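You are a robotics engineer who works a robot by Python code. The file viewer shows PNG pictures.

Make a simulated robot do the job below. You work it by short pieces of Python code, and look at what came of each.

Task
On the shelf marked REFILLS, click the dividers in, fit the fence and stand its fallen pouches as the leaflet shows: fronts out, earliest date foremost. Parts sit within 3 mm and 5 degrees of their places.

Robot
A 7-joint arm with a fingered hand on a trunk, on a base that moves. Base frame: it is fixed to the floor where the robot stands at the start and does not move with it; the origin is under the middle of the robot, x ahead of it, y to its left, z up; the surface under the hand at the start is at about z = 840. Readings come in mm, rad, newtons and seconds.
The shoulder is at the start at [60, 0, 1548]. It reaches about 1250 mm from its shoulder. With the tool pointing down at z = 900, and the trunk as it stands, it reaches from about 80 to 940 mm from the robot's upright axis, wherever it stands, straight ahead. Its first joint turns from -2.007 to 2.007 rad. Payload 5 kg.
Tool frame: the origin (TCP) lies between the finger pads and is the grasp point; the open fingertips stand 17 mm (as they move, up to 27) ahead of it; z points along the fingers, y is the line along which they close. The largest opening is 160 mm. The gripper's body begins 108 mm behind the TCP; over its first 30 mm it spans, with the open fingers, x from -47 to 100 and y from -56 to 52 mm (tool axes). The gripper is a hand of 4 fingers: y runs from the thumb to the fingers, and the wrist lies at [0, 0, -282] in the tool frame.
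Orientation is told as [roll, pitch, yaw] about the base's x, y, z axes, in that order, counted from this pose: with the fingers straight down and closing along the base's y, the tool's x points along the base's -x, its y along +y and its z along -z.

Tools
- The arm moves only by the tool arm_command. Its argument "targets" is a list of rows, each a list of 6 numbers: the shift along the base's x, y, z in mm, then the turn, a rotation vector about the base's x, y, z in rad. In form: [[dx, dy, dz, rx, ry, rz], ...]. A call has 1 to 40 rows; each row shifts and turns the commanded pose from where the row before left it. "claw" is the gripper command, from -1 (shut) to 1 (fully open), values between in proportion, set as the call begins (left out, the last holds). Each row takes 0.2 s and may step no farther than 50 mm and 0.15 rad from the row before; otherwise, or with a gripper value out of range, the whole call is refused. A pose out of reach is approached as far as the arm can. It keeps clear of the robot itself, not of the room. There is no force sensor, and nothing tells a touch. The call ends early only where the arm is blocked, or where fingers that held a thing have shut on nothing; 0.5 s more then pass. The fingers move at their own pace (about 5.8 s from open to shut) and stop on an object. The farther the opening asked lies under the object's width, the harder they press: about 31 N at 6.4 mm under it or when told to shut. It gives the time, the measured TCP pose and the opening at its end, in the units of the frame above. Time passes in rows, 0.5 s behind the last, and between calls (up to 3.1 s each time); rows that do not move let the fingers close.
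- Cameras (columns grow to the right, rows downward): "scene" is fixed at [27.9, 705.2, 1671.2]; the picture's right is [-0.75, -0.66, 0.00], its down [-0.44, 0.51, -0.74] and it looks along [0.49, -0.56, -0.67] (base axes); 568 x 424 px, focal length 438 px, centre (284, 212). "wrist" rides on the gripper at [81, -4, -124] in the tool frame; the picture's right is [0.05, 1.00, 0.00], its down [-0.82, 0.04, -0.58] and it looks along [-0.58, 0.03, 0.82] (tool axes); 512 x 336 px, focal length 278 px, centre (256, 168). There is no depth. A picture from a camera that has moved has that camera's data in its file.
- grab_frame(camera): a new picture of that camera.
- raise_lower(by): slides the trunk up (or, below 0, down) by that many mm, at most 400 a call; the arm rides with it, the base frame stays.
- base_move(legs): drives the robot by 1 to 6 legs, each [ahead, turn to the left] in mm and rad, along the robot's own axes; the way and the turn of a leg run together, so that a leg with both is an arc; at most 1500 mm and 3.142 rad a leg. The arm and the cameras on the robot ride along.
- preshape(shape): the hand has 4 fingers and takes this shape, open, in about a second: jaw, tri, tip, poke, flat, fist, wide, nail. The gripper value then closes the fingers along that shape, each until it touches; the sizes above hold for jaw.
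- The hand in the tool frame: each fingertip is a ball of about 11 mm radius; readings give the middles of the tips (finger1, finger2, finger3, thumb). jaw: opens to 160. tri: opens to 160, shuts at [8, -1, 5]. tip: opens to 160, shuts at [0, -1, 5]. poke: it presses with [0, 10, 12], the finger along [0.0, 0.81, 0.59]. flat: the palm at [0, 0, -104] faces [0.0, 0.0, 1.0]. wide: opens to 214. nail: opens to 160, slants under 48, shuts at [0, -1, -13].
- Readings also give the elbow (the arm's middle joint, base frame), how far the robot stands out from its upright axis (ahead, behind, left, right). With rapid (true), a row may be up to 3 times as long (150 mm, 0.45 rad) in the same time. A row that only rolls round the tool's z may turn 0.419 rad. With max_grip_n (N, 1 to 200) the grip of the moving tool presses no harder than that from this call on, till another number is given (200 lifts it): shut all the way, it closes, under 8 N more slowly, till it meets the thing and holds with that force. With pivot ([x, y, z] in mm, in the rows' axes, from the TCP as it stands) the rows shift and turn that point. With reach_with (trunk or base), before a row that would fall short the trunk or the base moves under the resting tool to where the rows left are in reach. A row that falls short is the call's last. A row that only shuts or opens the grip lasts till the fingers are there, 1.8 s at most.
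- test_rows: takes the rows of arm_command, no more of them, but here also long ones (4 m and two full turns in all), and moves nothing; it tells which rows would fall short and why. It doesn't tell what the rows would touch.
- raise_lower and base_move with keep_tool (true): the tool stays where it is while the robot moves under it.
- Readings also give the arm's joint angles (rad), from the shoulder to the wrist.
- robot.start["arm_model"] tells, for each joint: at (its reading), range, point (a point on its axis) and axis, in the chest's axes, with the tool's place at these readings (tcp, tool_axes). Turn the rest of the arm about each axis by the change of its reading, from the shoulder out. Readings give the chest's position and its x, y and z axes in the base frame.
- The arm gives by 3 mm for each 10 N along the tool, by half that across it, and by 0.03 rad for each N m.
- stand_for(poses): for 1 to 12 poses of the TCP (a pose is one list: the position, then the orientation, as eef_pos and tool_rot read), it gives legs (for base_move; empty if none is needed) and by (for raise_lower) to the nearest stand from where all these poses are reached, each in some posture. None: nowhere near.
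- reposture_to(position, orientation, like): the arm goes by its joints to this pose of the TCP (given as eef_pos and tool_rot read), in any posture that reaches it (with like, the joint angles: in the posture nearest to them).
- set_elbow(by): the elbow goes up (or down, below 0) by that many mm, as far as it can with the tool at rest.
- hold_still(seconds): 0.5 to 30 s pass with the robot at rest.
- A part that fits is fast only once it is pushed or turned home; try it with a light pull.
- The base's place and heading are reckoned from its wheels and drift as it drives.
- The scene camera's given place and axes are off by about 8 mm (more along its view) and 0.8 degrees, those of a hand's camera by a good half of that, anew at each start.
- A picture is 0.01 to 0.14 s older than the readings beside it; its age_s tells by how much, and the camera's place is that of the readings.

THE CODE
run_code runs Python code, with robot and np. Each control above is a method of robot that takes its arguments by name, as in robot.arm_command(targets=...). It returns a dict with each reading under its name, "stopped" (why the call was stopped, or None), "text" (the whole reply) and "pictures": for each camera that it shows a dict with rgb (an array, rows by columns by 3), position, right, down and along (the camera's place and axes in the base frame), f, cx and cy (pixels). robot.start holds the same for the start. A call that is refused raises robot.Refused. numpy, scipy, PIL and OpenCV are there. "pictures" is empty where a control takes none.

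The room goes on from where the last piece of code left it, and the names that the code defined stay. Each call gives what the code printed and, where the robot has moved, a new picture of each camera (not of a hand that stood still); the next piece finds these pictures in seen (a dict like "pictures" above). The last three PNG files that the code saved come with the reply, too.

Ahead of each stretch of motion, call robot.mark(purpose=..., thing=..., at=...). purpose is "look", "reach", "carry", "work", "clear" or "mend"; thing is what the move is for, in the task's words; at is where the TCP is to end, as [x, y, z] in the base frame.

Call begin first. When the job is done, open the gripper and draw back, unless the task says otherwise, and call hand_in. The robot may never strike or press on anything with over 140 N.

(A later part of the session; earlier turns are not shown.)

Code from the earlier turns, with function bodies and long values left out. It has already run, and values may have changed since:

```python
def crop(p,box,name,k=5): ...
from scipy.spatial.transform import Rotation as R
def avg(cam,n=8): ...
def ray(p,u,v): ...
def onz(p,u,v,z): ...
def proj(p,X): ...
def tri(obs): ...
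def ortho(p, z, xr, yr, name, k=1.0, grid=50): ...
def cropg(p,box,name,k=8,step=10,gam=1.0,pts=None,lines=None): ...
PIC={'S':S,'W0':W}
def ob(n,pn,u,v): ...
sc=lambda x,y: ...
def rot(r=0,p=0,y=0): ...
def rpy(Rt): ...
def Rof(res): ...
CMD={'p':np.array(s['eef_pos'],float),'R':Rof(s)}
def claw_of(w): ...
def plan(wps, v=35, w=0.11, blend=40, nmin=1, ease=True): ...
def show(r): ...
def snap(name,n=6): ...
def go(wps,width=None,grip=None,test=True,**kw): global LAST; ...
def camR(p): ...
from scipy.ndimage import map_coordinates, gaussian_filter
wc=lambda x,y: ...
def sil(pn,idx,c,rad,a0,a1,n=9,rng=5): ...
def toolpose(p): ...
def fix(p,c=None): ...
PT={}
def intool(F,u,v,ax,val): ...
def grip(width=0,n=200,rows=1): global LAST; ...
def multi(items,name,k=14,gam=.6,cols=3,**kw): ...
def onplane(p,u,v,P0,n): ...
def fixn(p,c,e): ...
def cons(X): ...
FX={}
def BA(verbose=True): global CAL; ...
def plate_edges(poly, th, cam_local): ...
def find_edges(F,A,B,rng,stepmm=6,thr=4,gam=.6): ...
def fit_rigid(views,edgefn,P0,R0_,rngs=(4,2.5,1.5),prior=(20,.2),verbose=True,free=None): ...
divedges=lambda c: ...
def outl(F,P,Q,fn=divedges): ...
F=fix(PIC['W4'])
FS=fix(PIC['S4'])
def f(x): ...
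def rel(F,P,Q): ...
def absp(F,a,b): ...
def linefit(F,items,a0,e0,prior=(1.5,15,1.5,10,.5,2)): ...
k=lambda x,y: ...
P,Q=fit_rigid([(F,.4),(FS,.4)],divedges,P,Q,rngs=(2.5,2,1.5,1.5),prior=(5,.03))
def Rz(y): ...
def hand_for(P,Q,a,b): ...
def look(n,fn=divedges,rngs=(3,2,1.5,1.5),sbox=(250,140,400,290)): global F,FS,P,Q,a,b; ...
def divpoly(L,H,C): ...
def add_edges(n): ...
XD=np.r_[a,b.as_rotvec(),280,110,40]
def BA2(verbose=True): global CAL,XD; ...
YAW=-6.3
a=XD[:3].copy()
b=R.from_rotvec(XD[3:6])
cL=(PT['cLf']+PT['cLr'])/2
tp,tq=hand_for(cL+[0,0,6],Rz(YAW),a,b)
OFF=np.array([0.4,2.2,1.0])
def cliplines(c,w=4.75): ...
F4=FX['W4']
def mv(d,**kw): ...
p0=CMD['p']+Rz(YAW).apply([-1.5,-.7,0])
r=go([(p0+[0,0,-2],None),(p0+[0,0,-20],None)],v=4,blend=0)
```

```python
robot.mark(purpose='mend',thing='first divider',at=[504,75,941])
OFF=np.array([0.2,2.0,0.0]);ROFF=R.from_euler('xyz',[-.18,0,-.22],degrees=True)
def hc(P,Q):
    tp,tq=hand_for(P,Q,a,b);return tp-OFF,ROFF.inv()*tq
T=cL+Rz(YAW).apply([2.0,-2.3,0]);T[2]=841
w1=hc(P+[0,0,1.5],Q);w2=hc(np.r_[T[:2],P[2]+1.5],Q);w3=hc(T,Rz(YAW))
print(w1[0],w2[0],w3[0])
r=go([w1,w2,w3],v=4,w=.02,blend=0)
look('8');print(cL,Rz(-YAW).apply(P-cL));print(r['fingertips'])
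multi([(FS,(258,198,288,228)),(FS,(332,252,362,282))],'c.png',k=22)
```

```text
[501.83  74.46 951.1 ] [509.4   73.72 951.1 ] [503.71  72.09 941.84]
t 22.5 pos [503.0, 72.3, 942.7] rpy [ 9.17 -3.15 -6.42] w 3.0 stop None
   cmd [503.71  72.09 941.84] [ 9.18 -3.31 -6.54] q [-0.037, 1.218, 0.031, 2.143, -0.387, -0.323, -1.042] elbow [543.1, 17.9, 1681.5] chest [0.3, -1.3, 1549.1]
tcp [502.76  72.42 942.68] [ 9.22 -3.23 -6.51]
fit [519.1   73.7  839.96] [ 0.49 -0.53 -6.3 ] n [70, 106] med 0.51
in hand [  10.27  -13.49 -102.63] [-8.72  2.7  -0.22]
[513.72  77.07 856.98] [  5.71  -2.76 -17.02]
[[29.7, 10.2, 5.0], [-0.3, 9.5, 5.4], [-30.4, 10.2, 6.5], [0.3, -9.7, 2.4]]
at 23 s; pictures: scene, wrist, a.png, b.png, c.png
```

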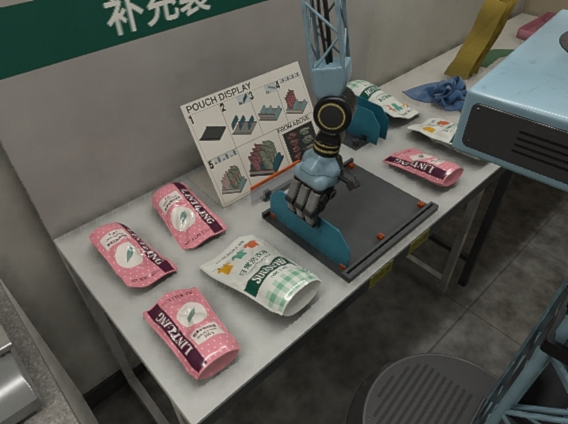

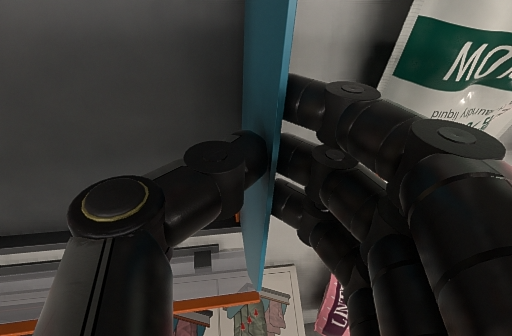

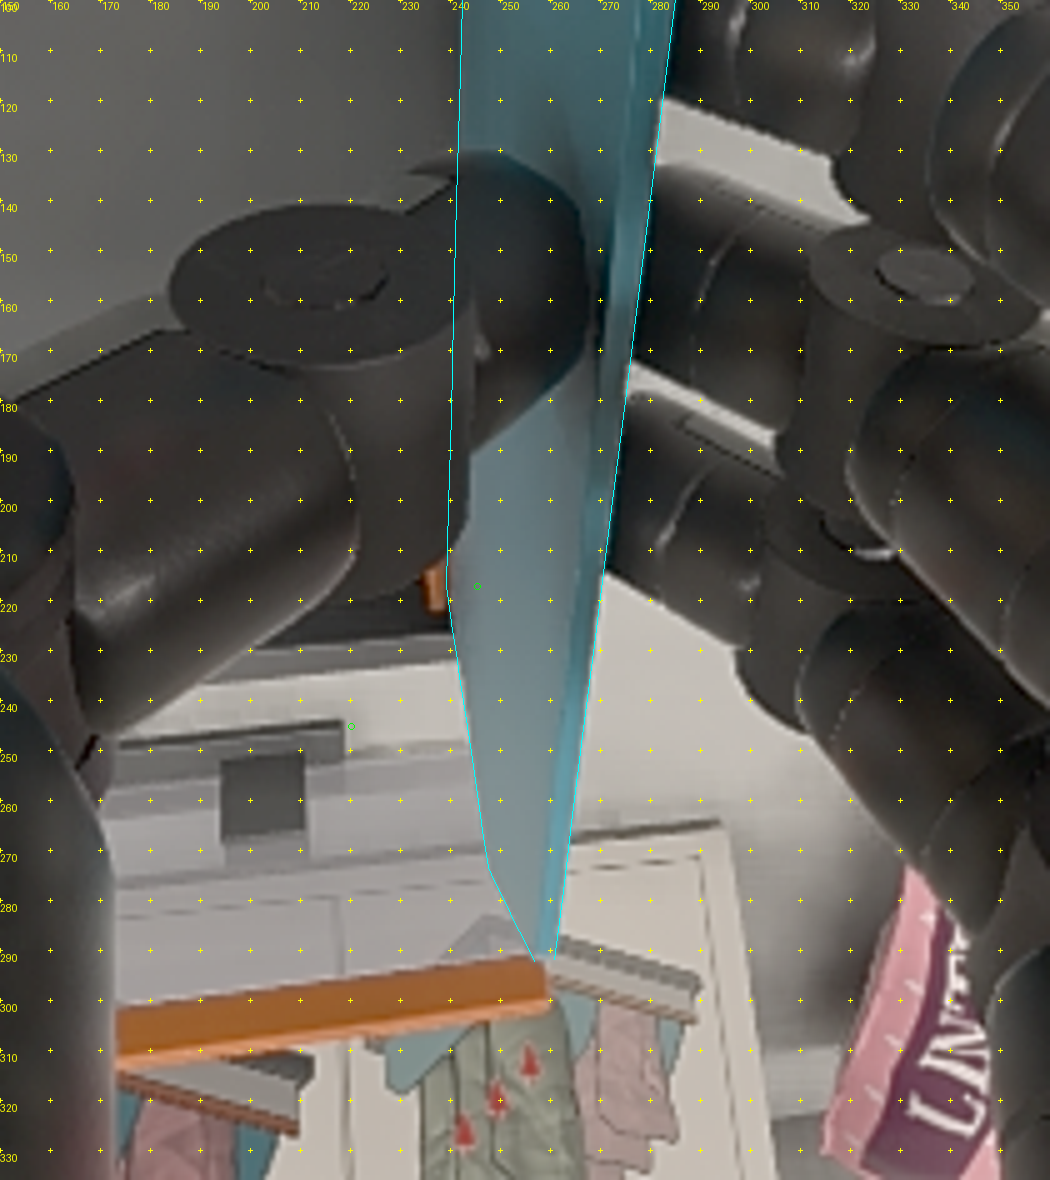

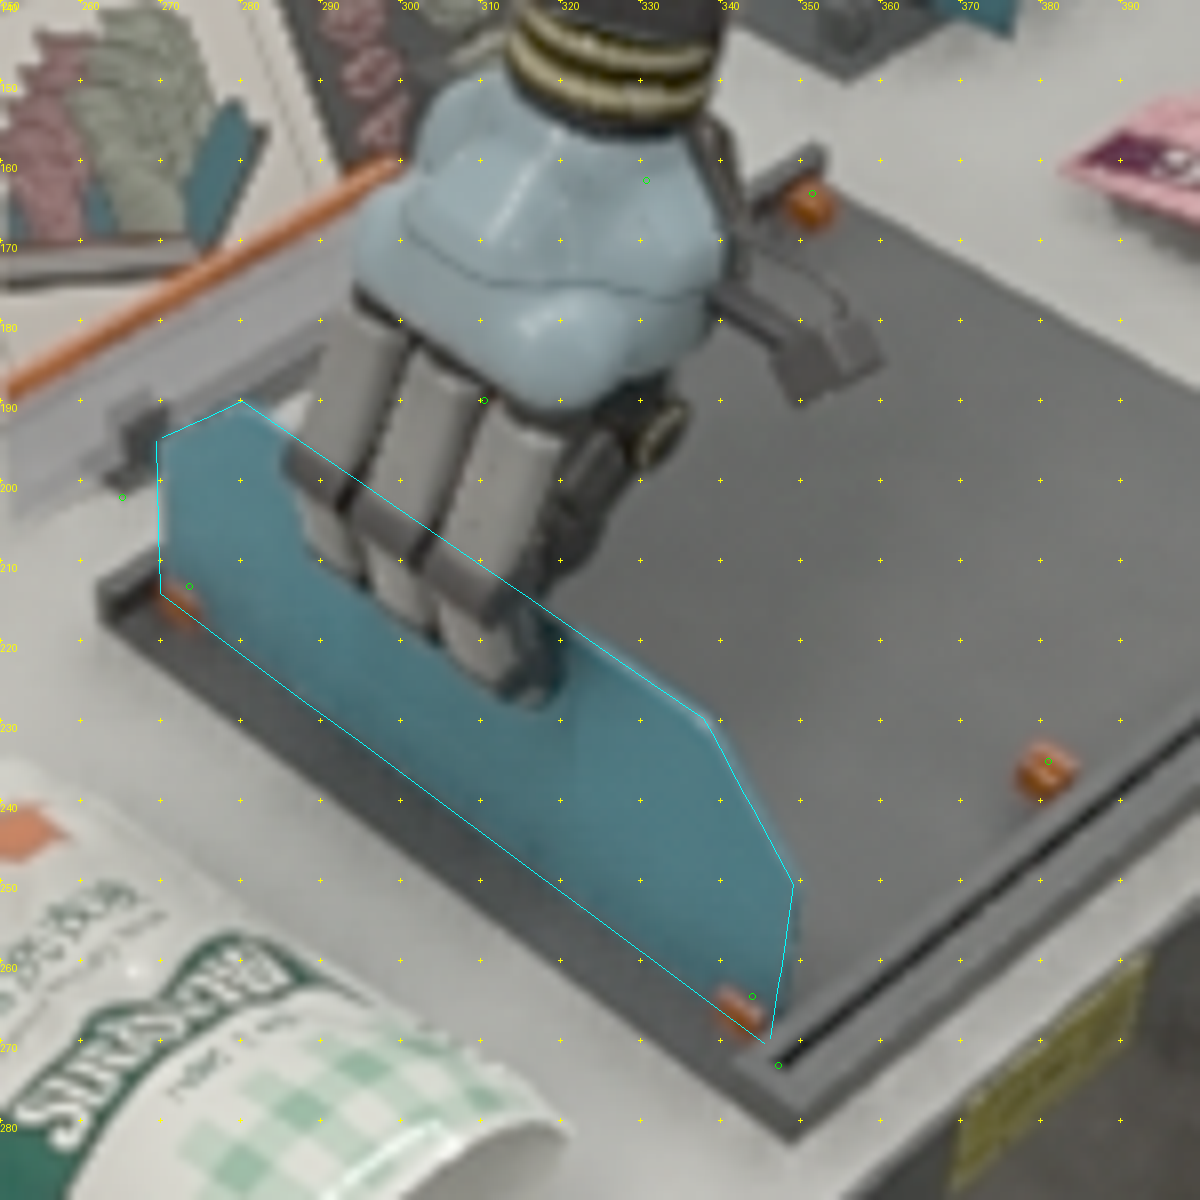

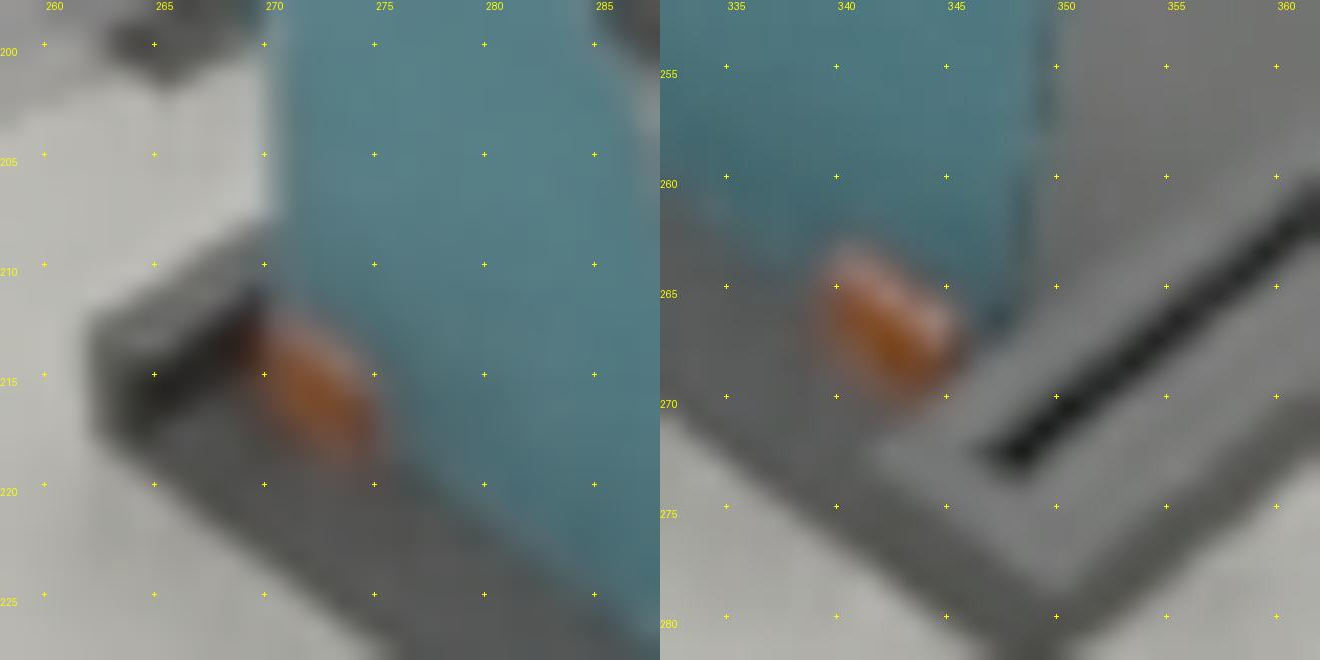

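```python
robot.mark(purpose='work',thing='first divider',at=[503,72,941])
r=mv([-.7,0,-10],v=3)
look('9');print(cL,Rz(-YAW).apply(P-cL));print(r['fingertips'])
multi([(fix(PIC['S8']),(258,188,298,228)),(fix(PIC['S8']),(322,242,362,282)),(FS,(258,188,298,228)),(FS,(322,242,362,282))],'c.png',k=14,cols=2)
```

```text
t 23.8 pos [503.8, 72.9, 941.5] rpy [ 9.34 -3.32 -6.47] w 3.6 stop None
   cmd [503.02  72.17 931.84] [ 9.18 -3.31 -6.54] q [-0.035, 1.225, 0.031, 2.138, -0.389, -0.326, -1.042] elbow [547.4, 18.4, 1674.4] chest [-0.7, 0.4, 1548.7]
tcp [502.92  74.7  941.07] [ 9.39 -3.44 -6.48]
fit [514.89  75.73 841.89] [ 0.05  0.   -6.22] n [70, 108] med 0.46
in hand [  5.8  -13.92 -98.77] [-9.34  3.44 -0.31]
[513.72  77.07 856.98] [  1.31  -1.2  -15.09]
[[29.7, 10.2, 5.0], [-0.3, 9.5, 5.4], [-29.2, 11.2, 6.2], [-0.2, -9.3, 1.0]]
at 24 s; pictures: scene, wrist, a.png, b.png, c.png
```

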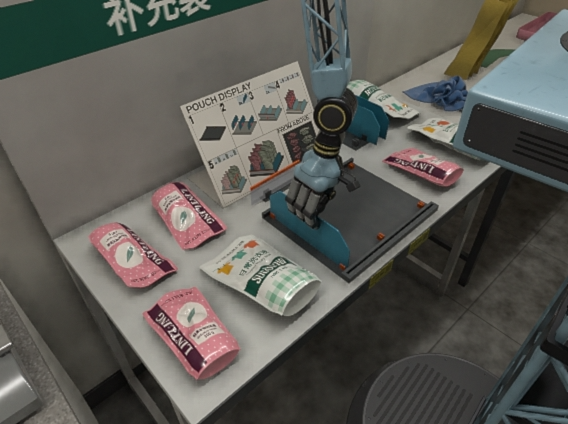

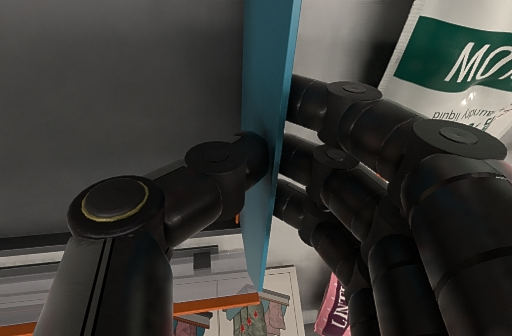

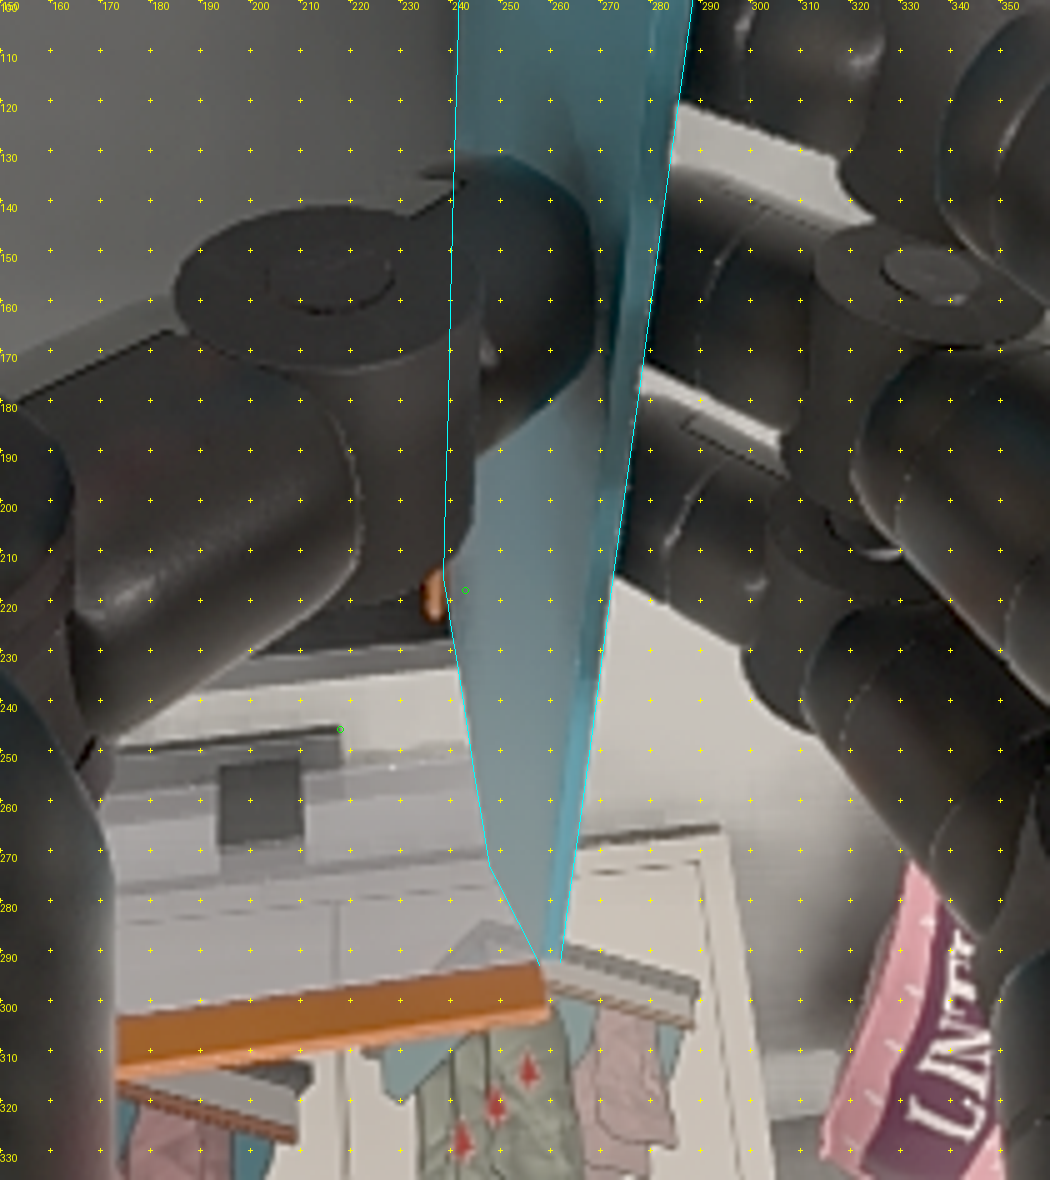

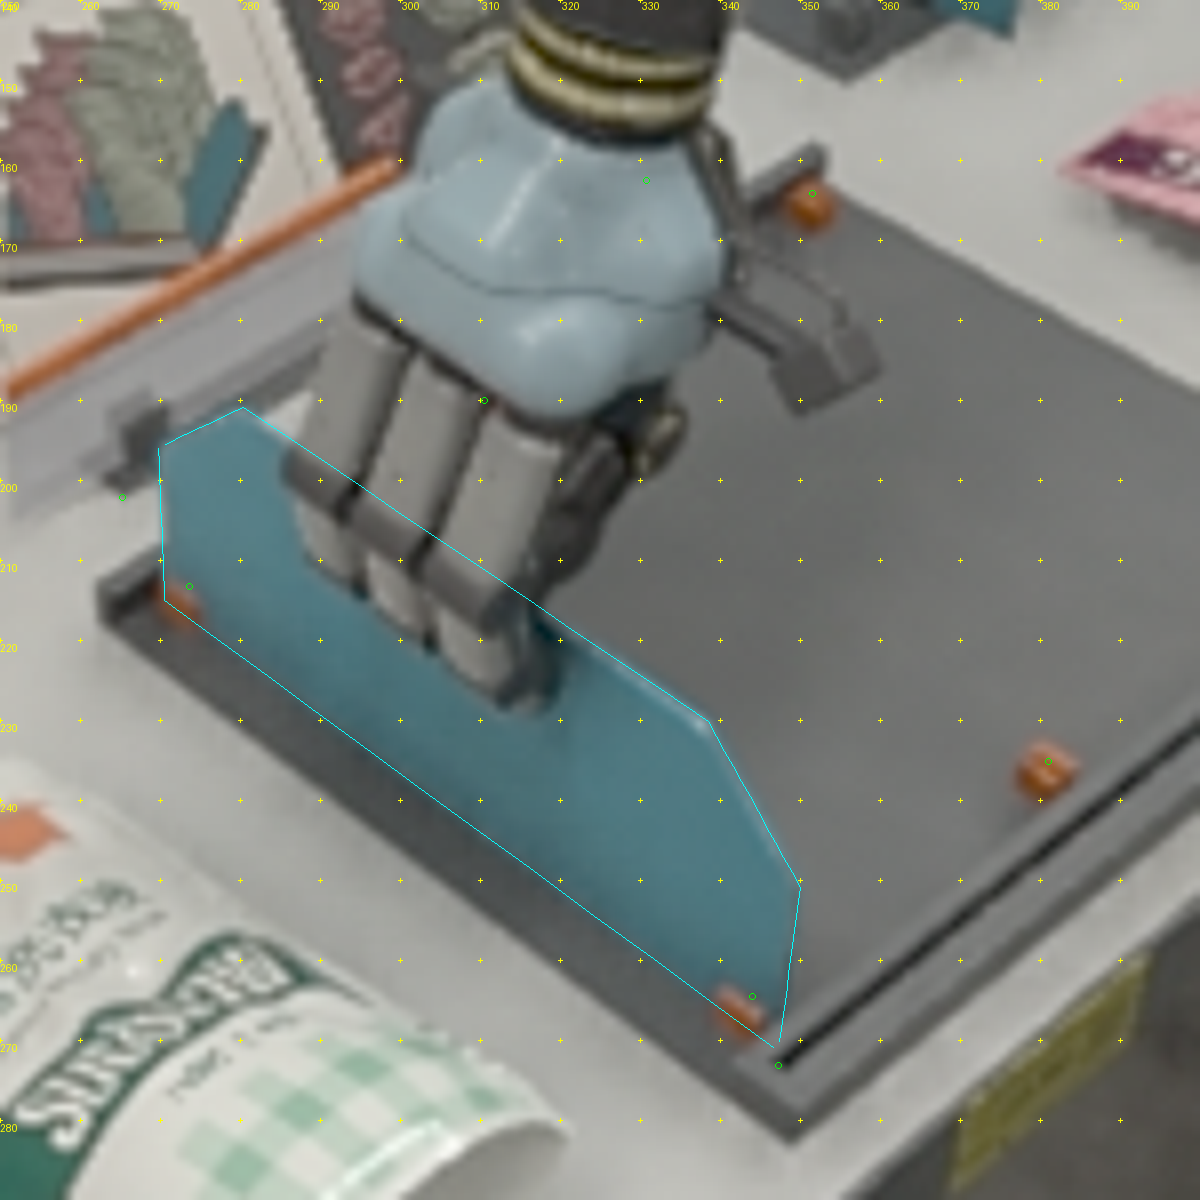

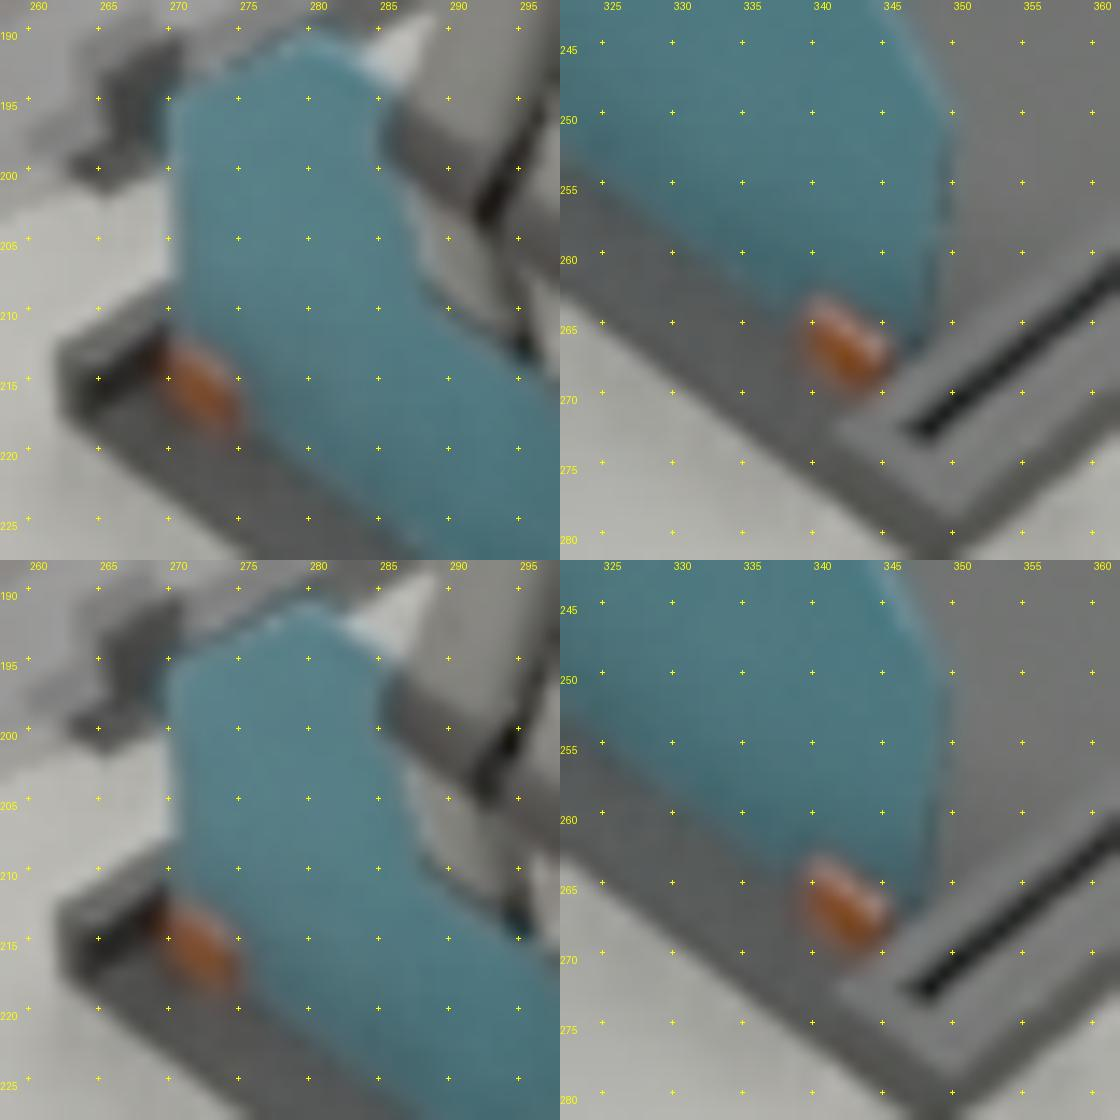

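```python
r=mv([0,0.3,13.8],v=5)
look('10');print(cL,Rz(-YAW).apply(P-cL));print(r['fingertips'])
multi([(fix(PIC['W8']),(190,200,300,320)),(fix(PIC['W9']),(190,200,300,320)),(F,(190,200,300,320))],'c.png',k=5)
multi([(fix(PIC['S9']),(258,188,298,228)),(fix(PIC['S9']),(322,242,362,282)),(FS,(258,188,298,228)),(FS,(322,242,362,282))],'a.png',k=14,cols=2)
```

```text
t 25.4 pos [503.5, 73.2, 944.6] rpy [ 9.17 -3.21 -6.53] w 2.7 stop None
   cmd [503.05  72.47 945.64] [ 9.18 -3.31 -6.54] q [-0.04, 1.215, 0.03, 2.149, -0.386, -0.325, -1.038] elbow [541.1, 22.8, 1682.6] chest [0.4, 0.1, 1549.5]
tcp [503.27  73.53 946.26] [ 9.18 -3.29 -6.45]
fit [516.93  74.31 844.19] [-0.24 -0.59 -6.37] n [69, 110] med 0.46
in hand [   7.6   -14.1  -101.73] [-9.43  2.68 -0.35]
[513.72  77.07 856.98] [  3.5   -2.39 -12.78]
[[29.7, 10.2, 5.0], [-0.3, 9.5, 5.4], [-29.2, 11.2, 6.2], [0.7, -8.7, 2.1]]
at 25 s; pictures: scene, wrist, b.png, c.png, a.png
```

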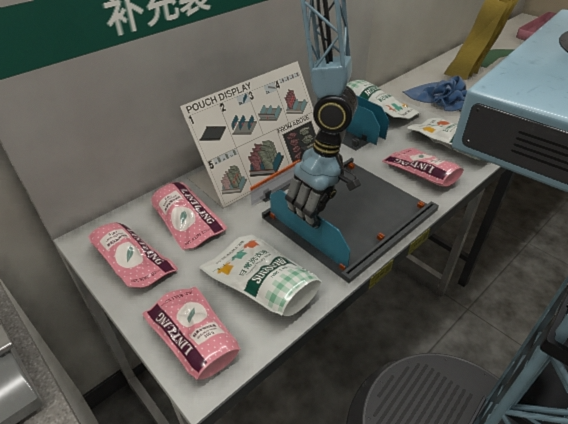

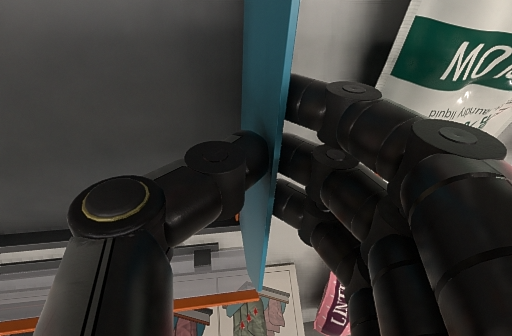

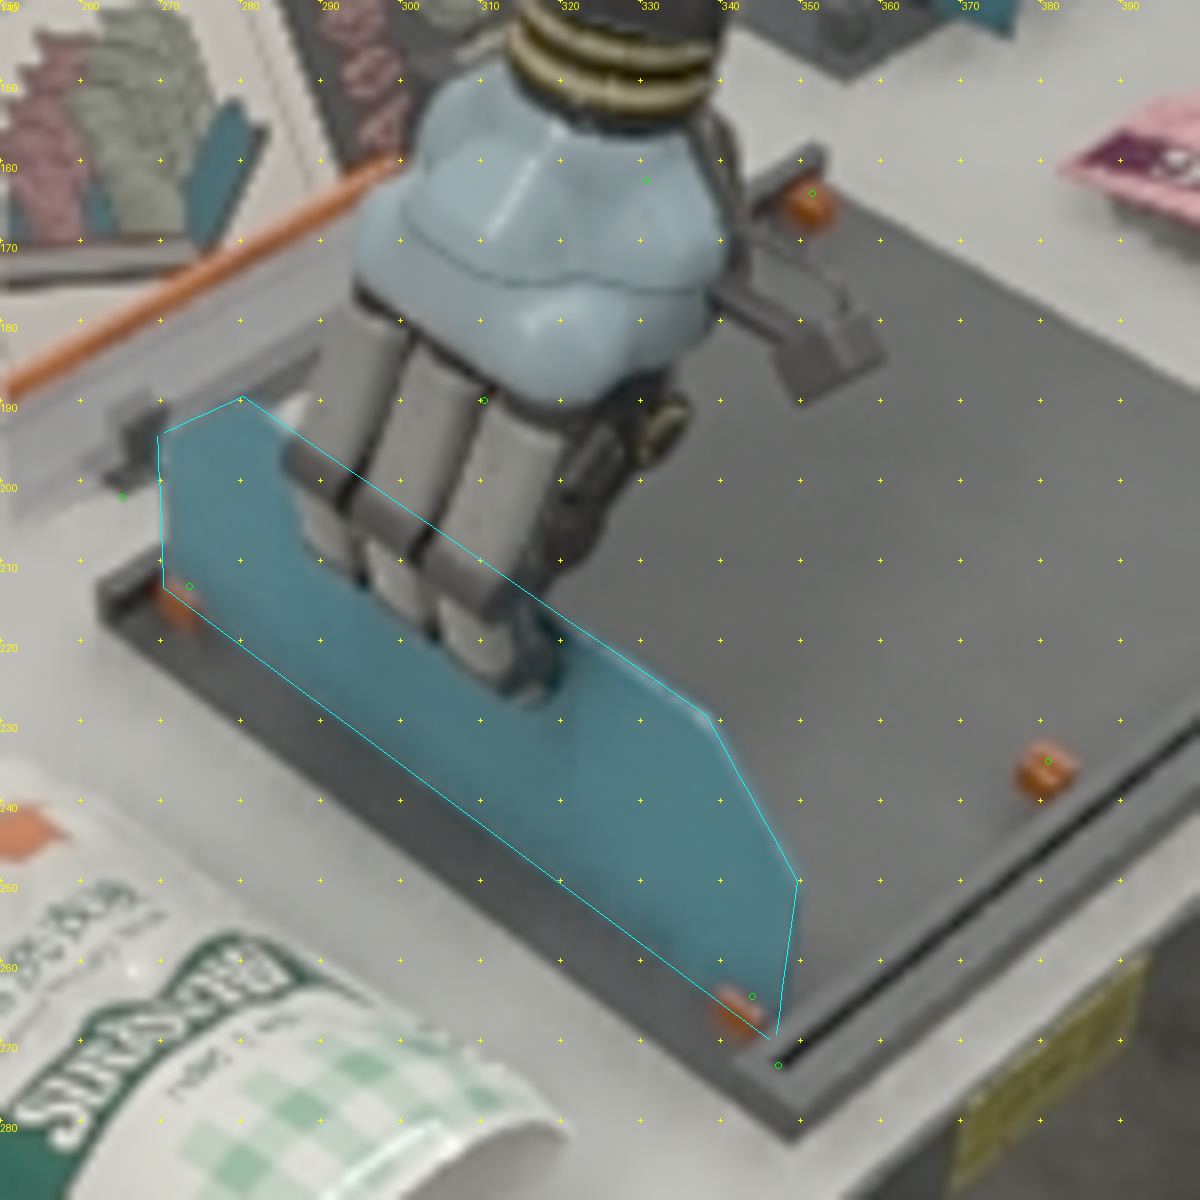

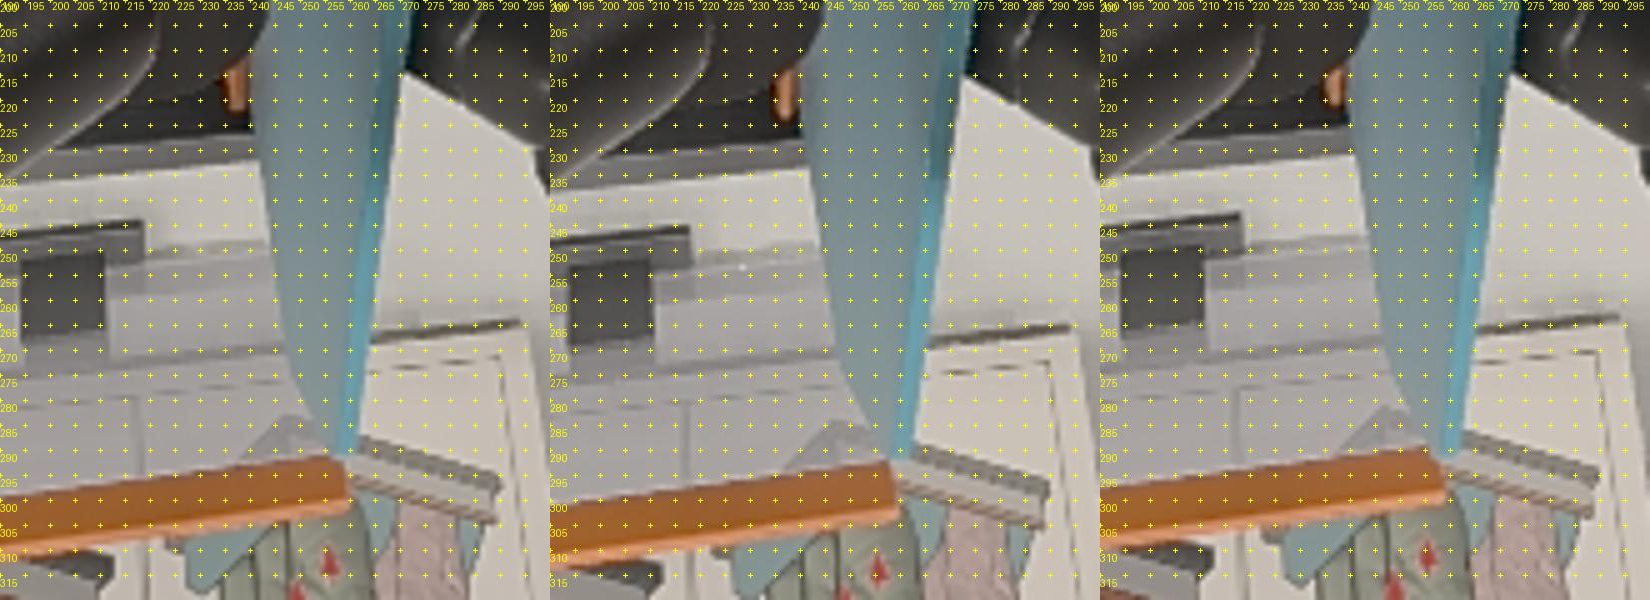

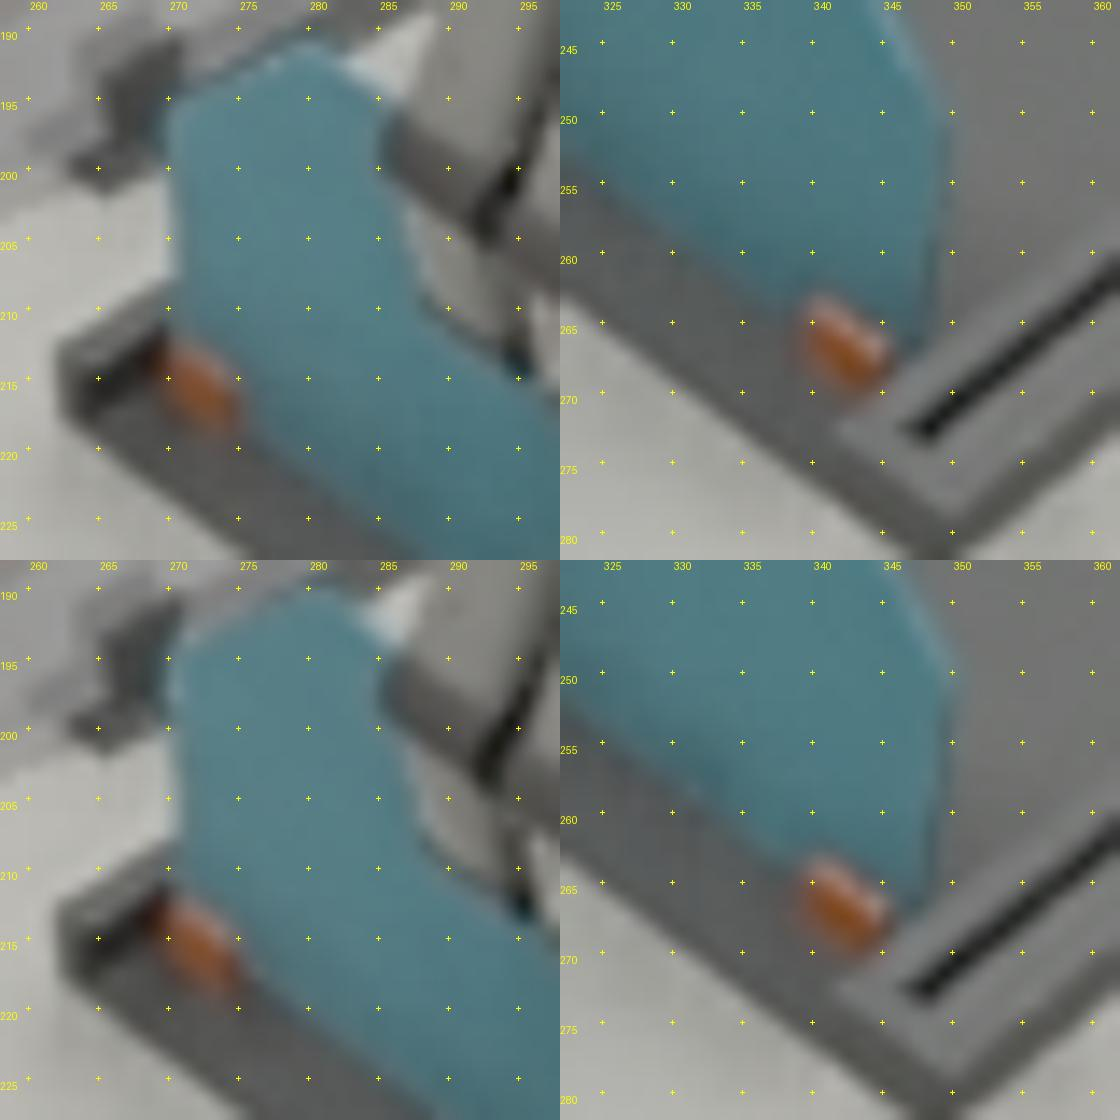

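```python
def edge_h(Sp,c,segs=((-115,-60),(-30,30),(60,115)),z0=842,side=1.5):
    Fs=fix(Sp);out=[]
    im=Fs['rgb'].astype(float);g=im@[.3,.59,.11]
    for s0,s1 in segs:
        zs=np.arange(-14,14.01,.25);ss=np.arange(s0,s1,1.)
        X=np.array([[np.r_[(c+Rz(YAW).apply([s_,side,0]))[:2],z0] for s_ in ss]])+zs[:,None,None]*np.array([0,0,1])
        uv=proj(Fs,X);f=map_coordinates(g,[uv[...,1]-.5,uv[...,0]-.5],order=1).mean(1)
        d=np.abs(gaussian_filter(np.gradient(f),4));out.append(round(z0+zs[d.argmax()],2))
    return out
for n in ('S7','S8','S9','S10'): print(n,edge_h(PIC[n],cL),edge_h(PIC[n],cL,((-98,-60),(85,98)),z0=952,side=-1.5))
for n in ('W7','W8','W9','W10'):
    Fw=fix(PIC[n]);print(n,Fw['tcp'])
```

```text
S7 [np.float64(856.0), np.float64(851.5), np.float64(846.25)] [np.float64(966.0), np.float64(950.0)]
S8 [np.float64(843.75), np.float64(844.0), np.float64(845.25)] [np.float64(956.25), np.float64(959.25)]
S9 [np.float64(843.75), np.float64(843.25), np.float64(843.5)] [np.float64(954.25), np.float64(950.0)]
S10 [np.float64(846.25), np.float64(847.0), np.float64(848.25)] [np.float64(957.25), np.float64(960.0)]
W7 [502.03  76.46 949.6 ]
W8 [502.76  72.42 942.68]
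W9 [502.92  74.7  941.07]
W10 [503.27  73.53 946.26]
at 25 s; pictures: none, as the robot has not moved
```

```python
def edge_s(Sp,c,s0,side,zr=(868,905)):
    Fs=fix(Sp);im=Fs['rgb'].astype(float);g=im@[.3,.59,.11]
    ss=np.arange(-14,14.01,.25)+s0;zs=np.arange(*zr,1.)
    X=np.array([[np.r_[(c+Rz(YAW).apply([s_,side,0]))[:2],z] for z in zs] for s_ in ss])
    uv=proj(Fs,X);out=[]
    for gg in (g,im[...,2]-im[...,0]):
        f=map_coordinates(gg,[uv[...,1]-.5,uv[...,0]-.5],order=1).mean(1)
        d=np.abs(gaussian_filter(np.gradient(f),4));out.append(float(ss[d.argmax()]))
    return out
for n in ('S6','S7','S8','S9','S10'): print(n,edge_s(PIC[n],cL,-140,-1.5),edge_s(PIC[n],cL,140,1.5,(868,885)))
F4=FX['W4']
for uv in ((300,17.3),(355,20.6),(445,26.2),(482,28.1),(130,7.2),(170,9.5)): print('front rail rear edge',Rz(-YAW).apply(onz(F4,*uv,859.5)-cL))
for uv in ((463,33),(455.8,49.8),(325.1,25),(322.7,42)): print('clip',Rz(-YAW).apply(onz(F4,*uv,857)-cL))
F6=fix(PIC['W6'])
for uv in ((235,221.0),(235,226.7)): print('rear rail',Rz(-YAW).apply(onz(F6,*uv,859.5)-cL),Rz(-YAW).apply(onz(F6,*uv,857)-cL))
print('clip end',Rz(-YAW).apply(onz(F6,235.8,216.2,857)-cL))
F7=fix(PIC['W7']);print('rear rail foot',Rz(-YAW).apply(onz(F7,228,222.2,843.7)-cL),'clip end',Rz(-YAW).apply(onz(F7,237.3,227.3,857)-cL))
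```

```text
S6 [-137.75, -139.25] [141.0, 137.5]
S7 [-147.75, -145.75] [137.25, 133.75]
S8 [-141.5, -139.5] [141.0, 138.25]
S9 [-141.25, -139.0] [141.0, 140.5]
S10 [-138.0, -139.5] [141.0, 137.5]
front rail rear edge [-142.46 -178.87    2.52]
front rail rear edge [-142.38 -122.33    2.52]
front rail rear edge [-142.08  -28.03    2.52]
front rail rear edge [-142.32   11.19    2.52]
front rail rear edge [-142.59 -348.86    2.52]
front rail rear edge [-142.63 -309.48    2.52]
clip [-136.5    -4.63    0.02]
clip [-119.83   -4.57    0.02]
clip [-136.53 -151.49    0.02]
clip [-120.23 -150.91    0.02]
rear rail [140.96  -8.35   2.52] [143.58  -8.13   0.02]
rear rail [150.13  -8.31   2.52] [152.85  -8.09   0.02]
clip end [136.1   -7.27   0.02]
rear rail foot [141.74 -16.26 -13.28] clip end [136.6   -7.08   0.02]
at 25 s; pictures: none, as the robot has not moved
```

```python
robot.mark(purpose='mend',thing='first divider',at=[504,74,941])
def turn_about(pt,e,d=(0,0,0)):
    Rr=Rz(YAW)*R.from_euler('xyz',e,degrees=True)*Rz(-YAW)
    return np.array(pt)+Rr.apply(CMD['p']-pt)+Rz(YAW).apply(d),Rr*CMD['R']
r=go([turn_about(P,(0,.55,0),(0,0,16))],v=8)
look('11');print(cL,Rz(-YAW).apply(P-cL));print(r['fingertips'])
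def meas(n,c): print('h',[float(x) for x in edge_h(PIC['S'+n],c,z0=P[2])],'ends',edge_s(PIC['S'+n],c,-140,-1.5,(P[2]+25,P[2]+62)),edge_s(PIC['S'+n],c,140,1.5,(max(868,P[2]+5),max(885,P[2]+22))))
meas('11',cL)
multi([(fix(PIC['W6']),(220,195,260,235)),(F,(220,195,260,235))],'c.png',k=18)
```

```text
t 26.6 pos [505.0, 73.7, 961.5] rpy [ 9.05 -2.41 -6.59] w 2.7 stop None
   cmd [504.02  72.36 961.76] [ 9.17 -2.76 -6.54] q [-0.028, 1.178, 0.042, 2.164, -0.396, -0.29, -1.031] elbow [536.4, 14.0, 1698.2] chest [0.2, 0.4, 1549.4]
tcp [504.54  73.97 960.96] [ 9.02 -2.55 -6.57]
fit [515.69  73.96 859.97] [-0.64  0.39 -6.44] n [60, 109] med 0.5
in hand [   6.58  -14.65 -100.33] [-9.66  2.92 -0.33]
[513.72  77.07 856.98] [ 2.3  -2.88  2.99]
[[29.7, 10.2, 5.0], [-0.3, 9.5, 5.4], [-29.2, 11.2, 6.2], [0.7, -8.7, 2.1]]
h [862.72, 863.72, 863.72] ends [-141.0, -139.0] [141.0, 137.5]
at 27 s; pictures: scene, wrist, a.png, b.png, c.png
```

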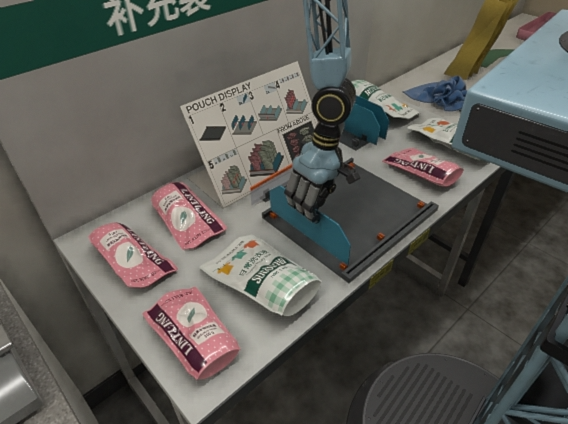

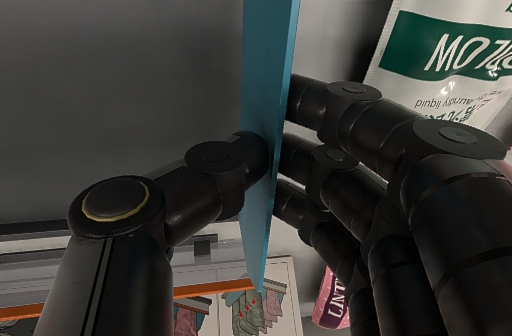

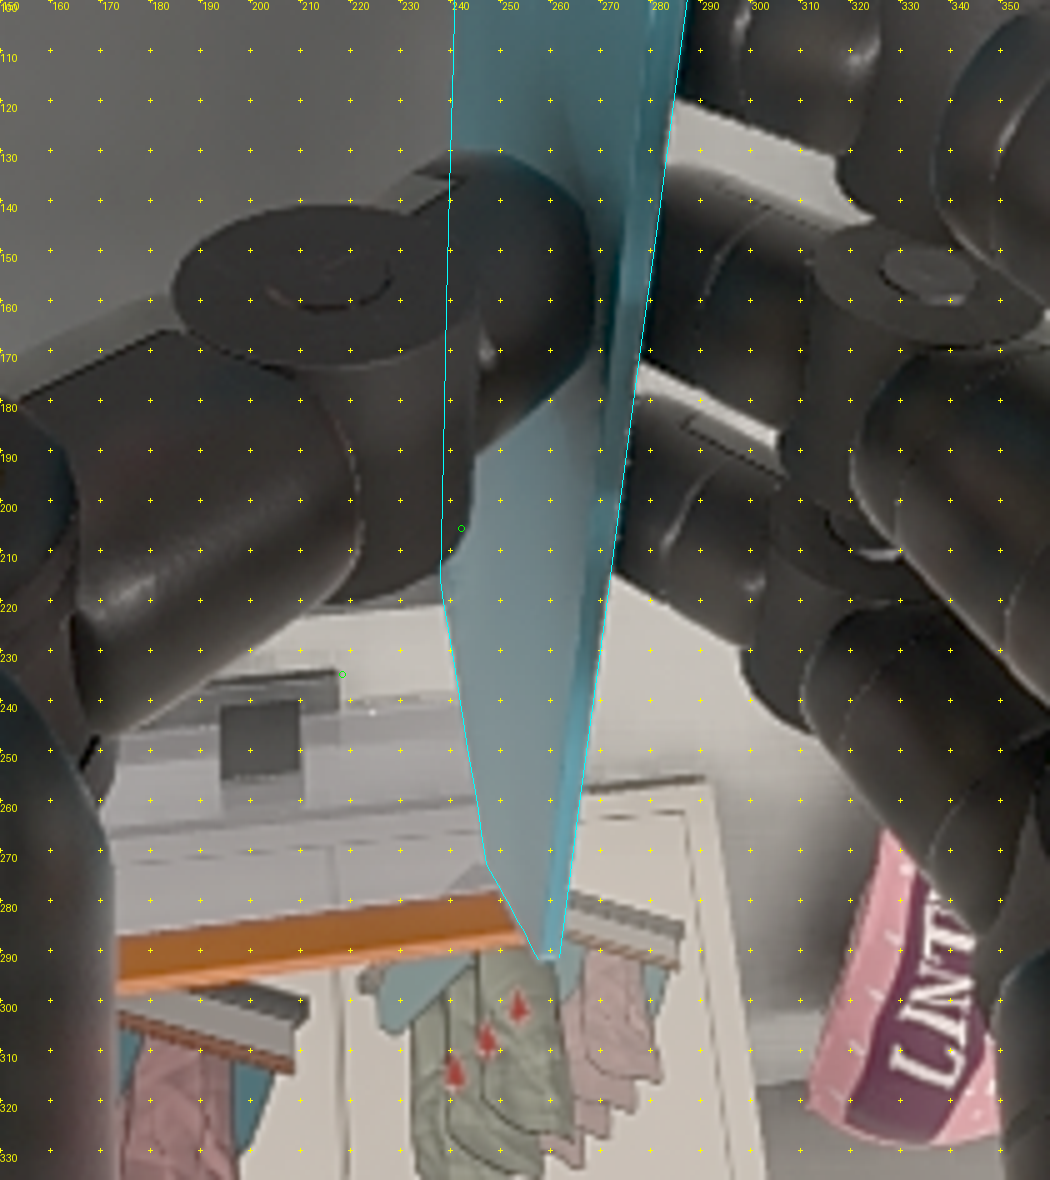

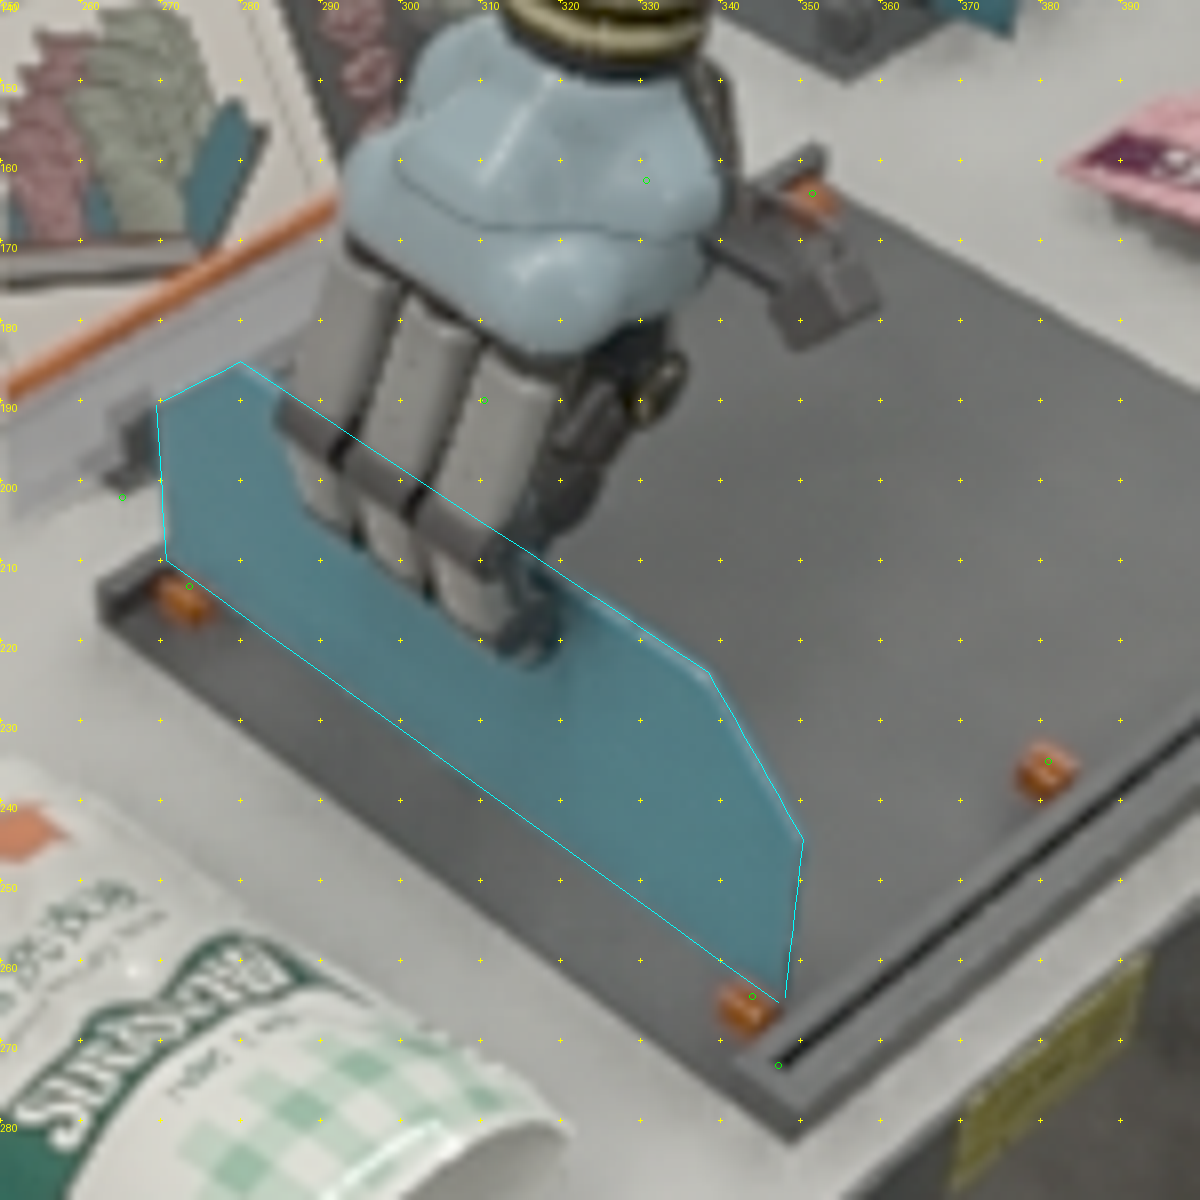

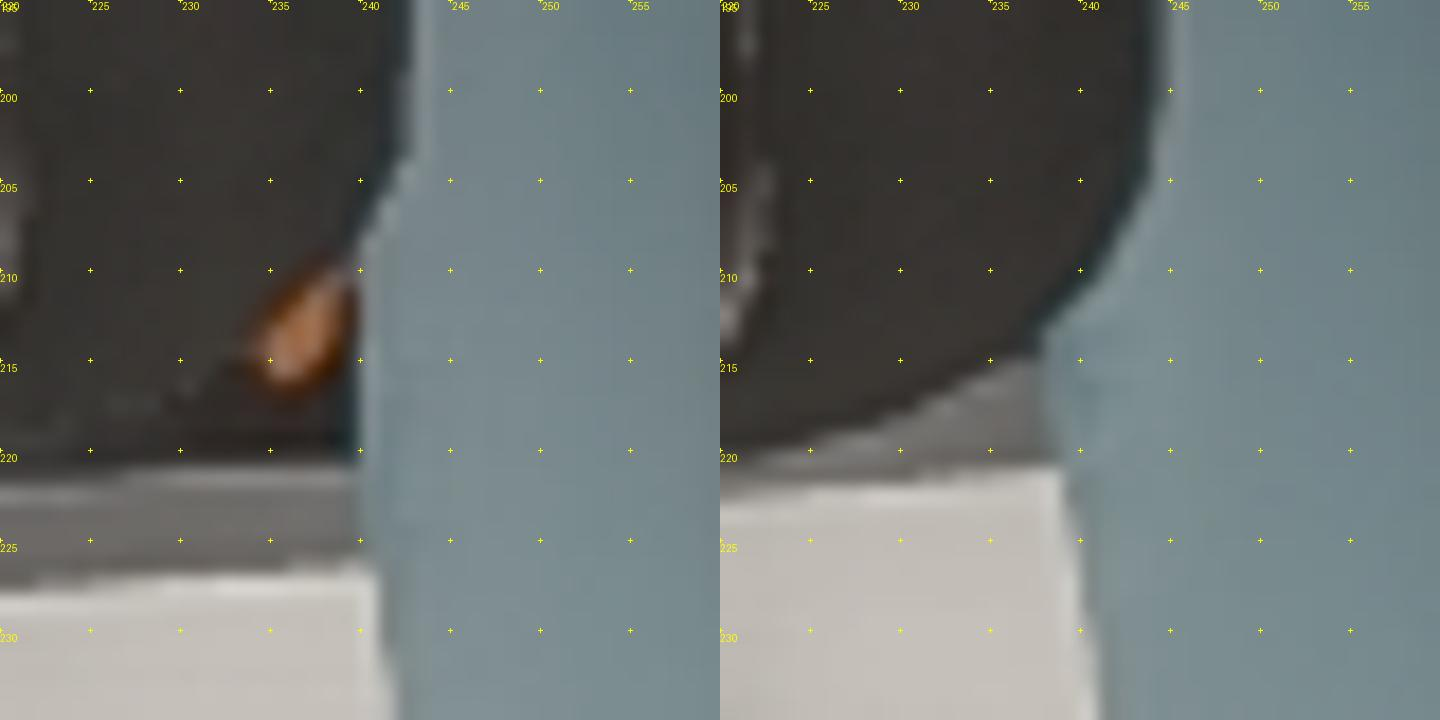

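```python
p1,q1=turn_about(P,(.5,0,0),(-.2,.7,-3))
r=go([(p1,q1),(np.r_[p1[:2],927],q1)],v=4,blend=0)
look('12');print(cL,Rz(-YAW).apply(P-cL));print(r['fingertips']);meas('12',cL)
```

```text
t 28.9 pos [503.6, 72.7, 939.3] rpy [ 9.68 -3.04 -6.59] w 4.6 stop None
   cmd [503.8  72.2 927. ] [ 9.67 -2.76 -6.56] q [-0.024, 1.23, 0.037, 2.133, -0.405, -0.321, -1.035] elbow [546.7, 12.1, 1676.0] chest [-2.2, 0.2, 1548.7]
tcp [503.08  72.98 939.03] [ 9.71 -3.13 -6.58]
fit [516.66  74.71 840.74] [ 0.63 -1.18 -5.81] n [57, 89] med 0.81
in hand [  7.92 -13.44 -98.01] [-9.04  2.05  0.43]
[513.72  77.07 856.98] [  3.19  -2.03 -16.24]
[[29.6, 11.7, 4.7], [0.4, 10.9, 5.1], [-30.2, 11.1, 5.3], [-0.5, -8.1, 0.3]]
h [843.24, 843.49, 843.49] ends [-137.75, -139.25] [141.0, 137.5]
at 29 s; pictures: scene, wrist, a.png, b.png
```

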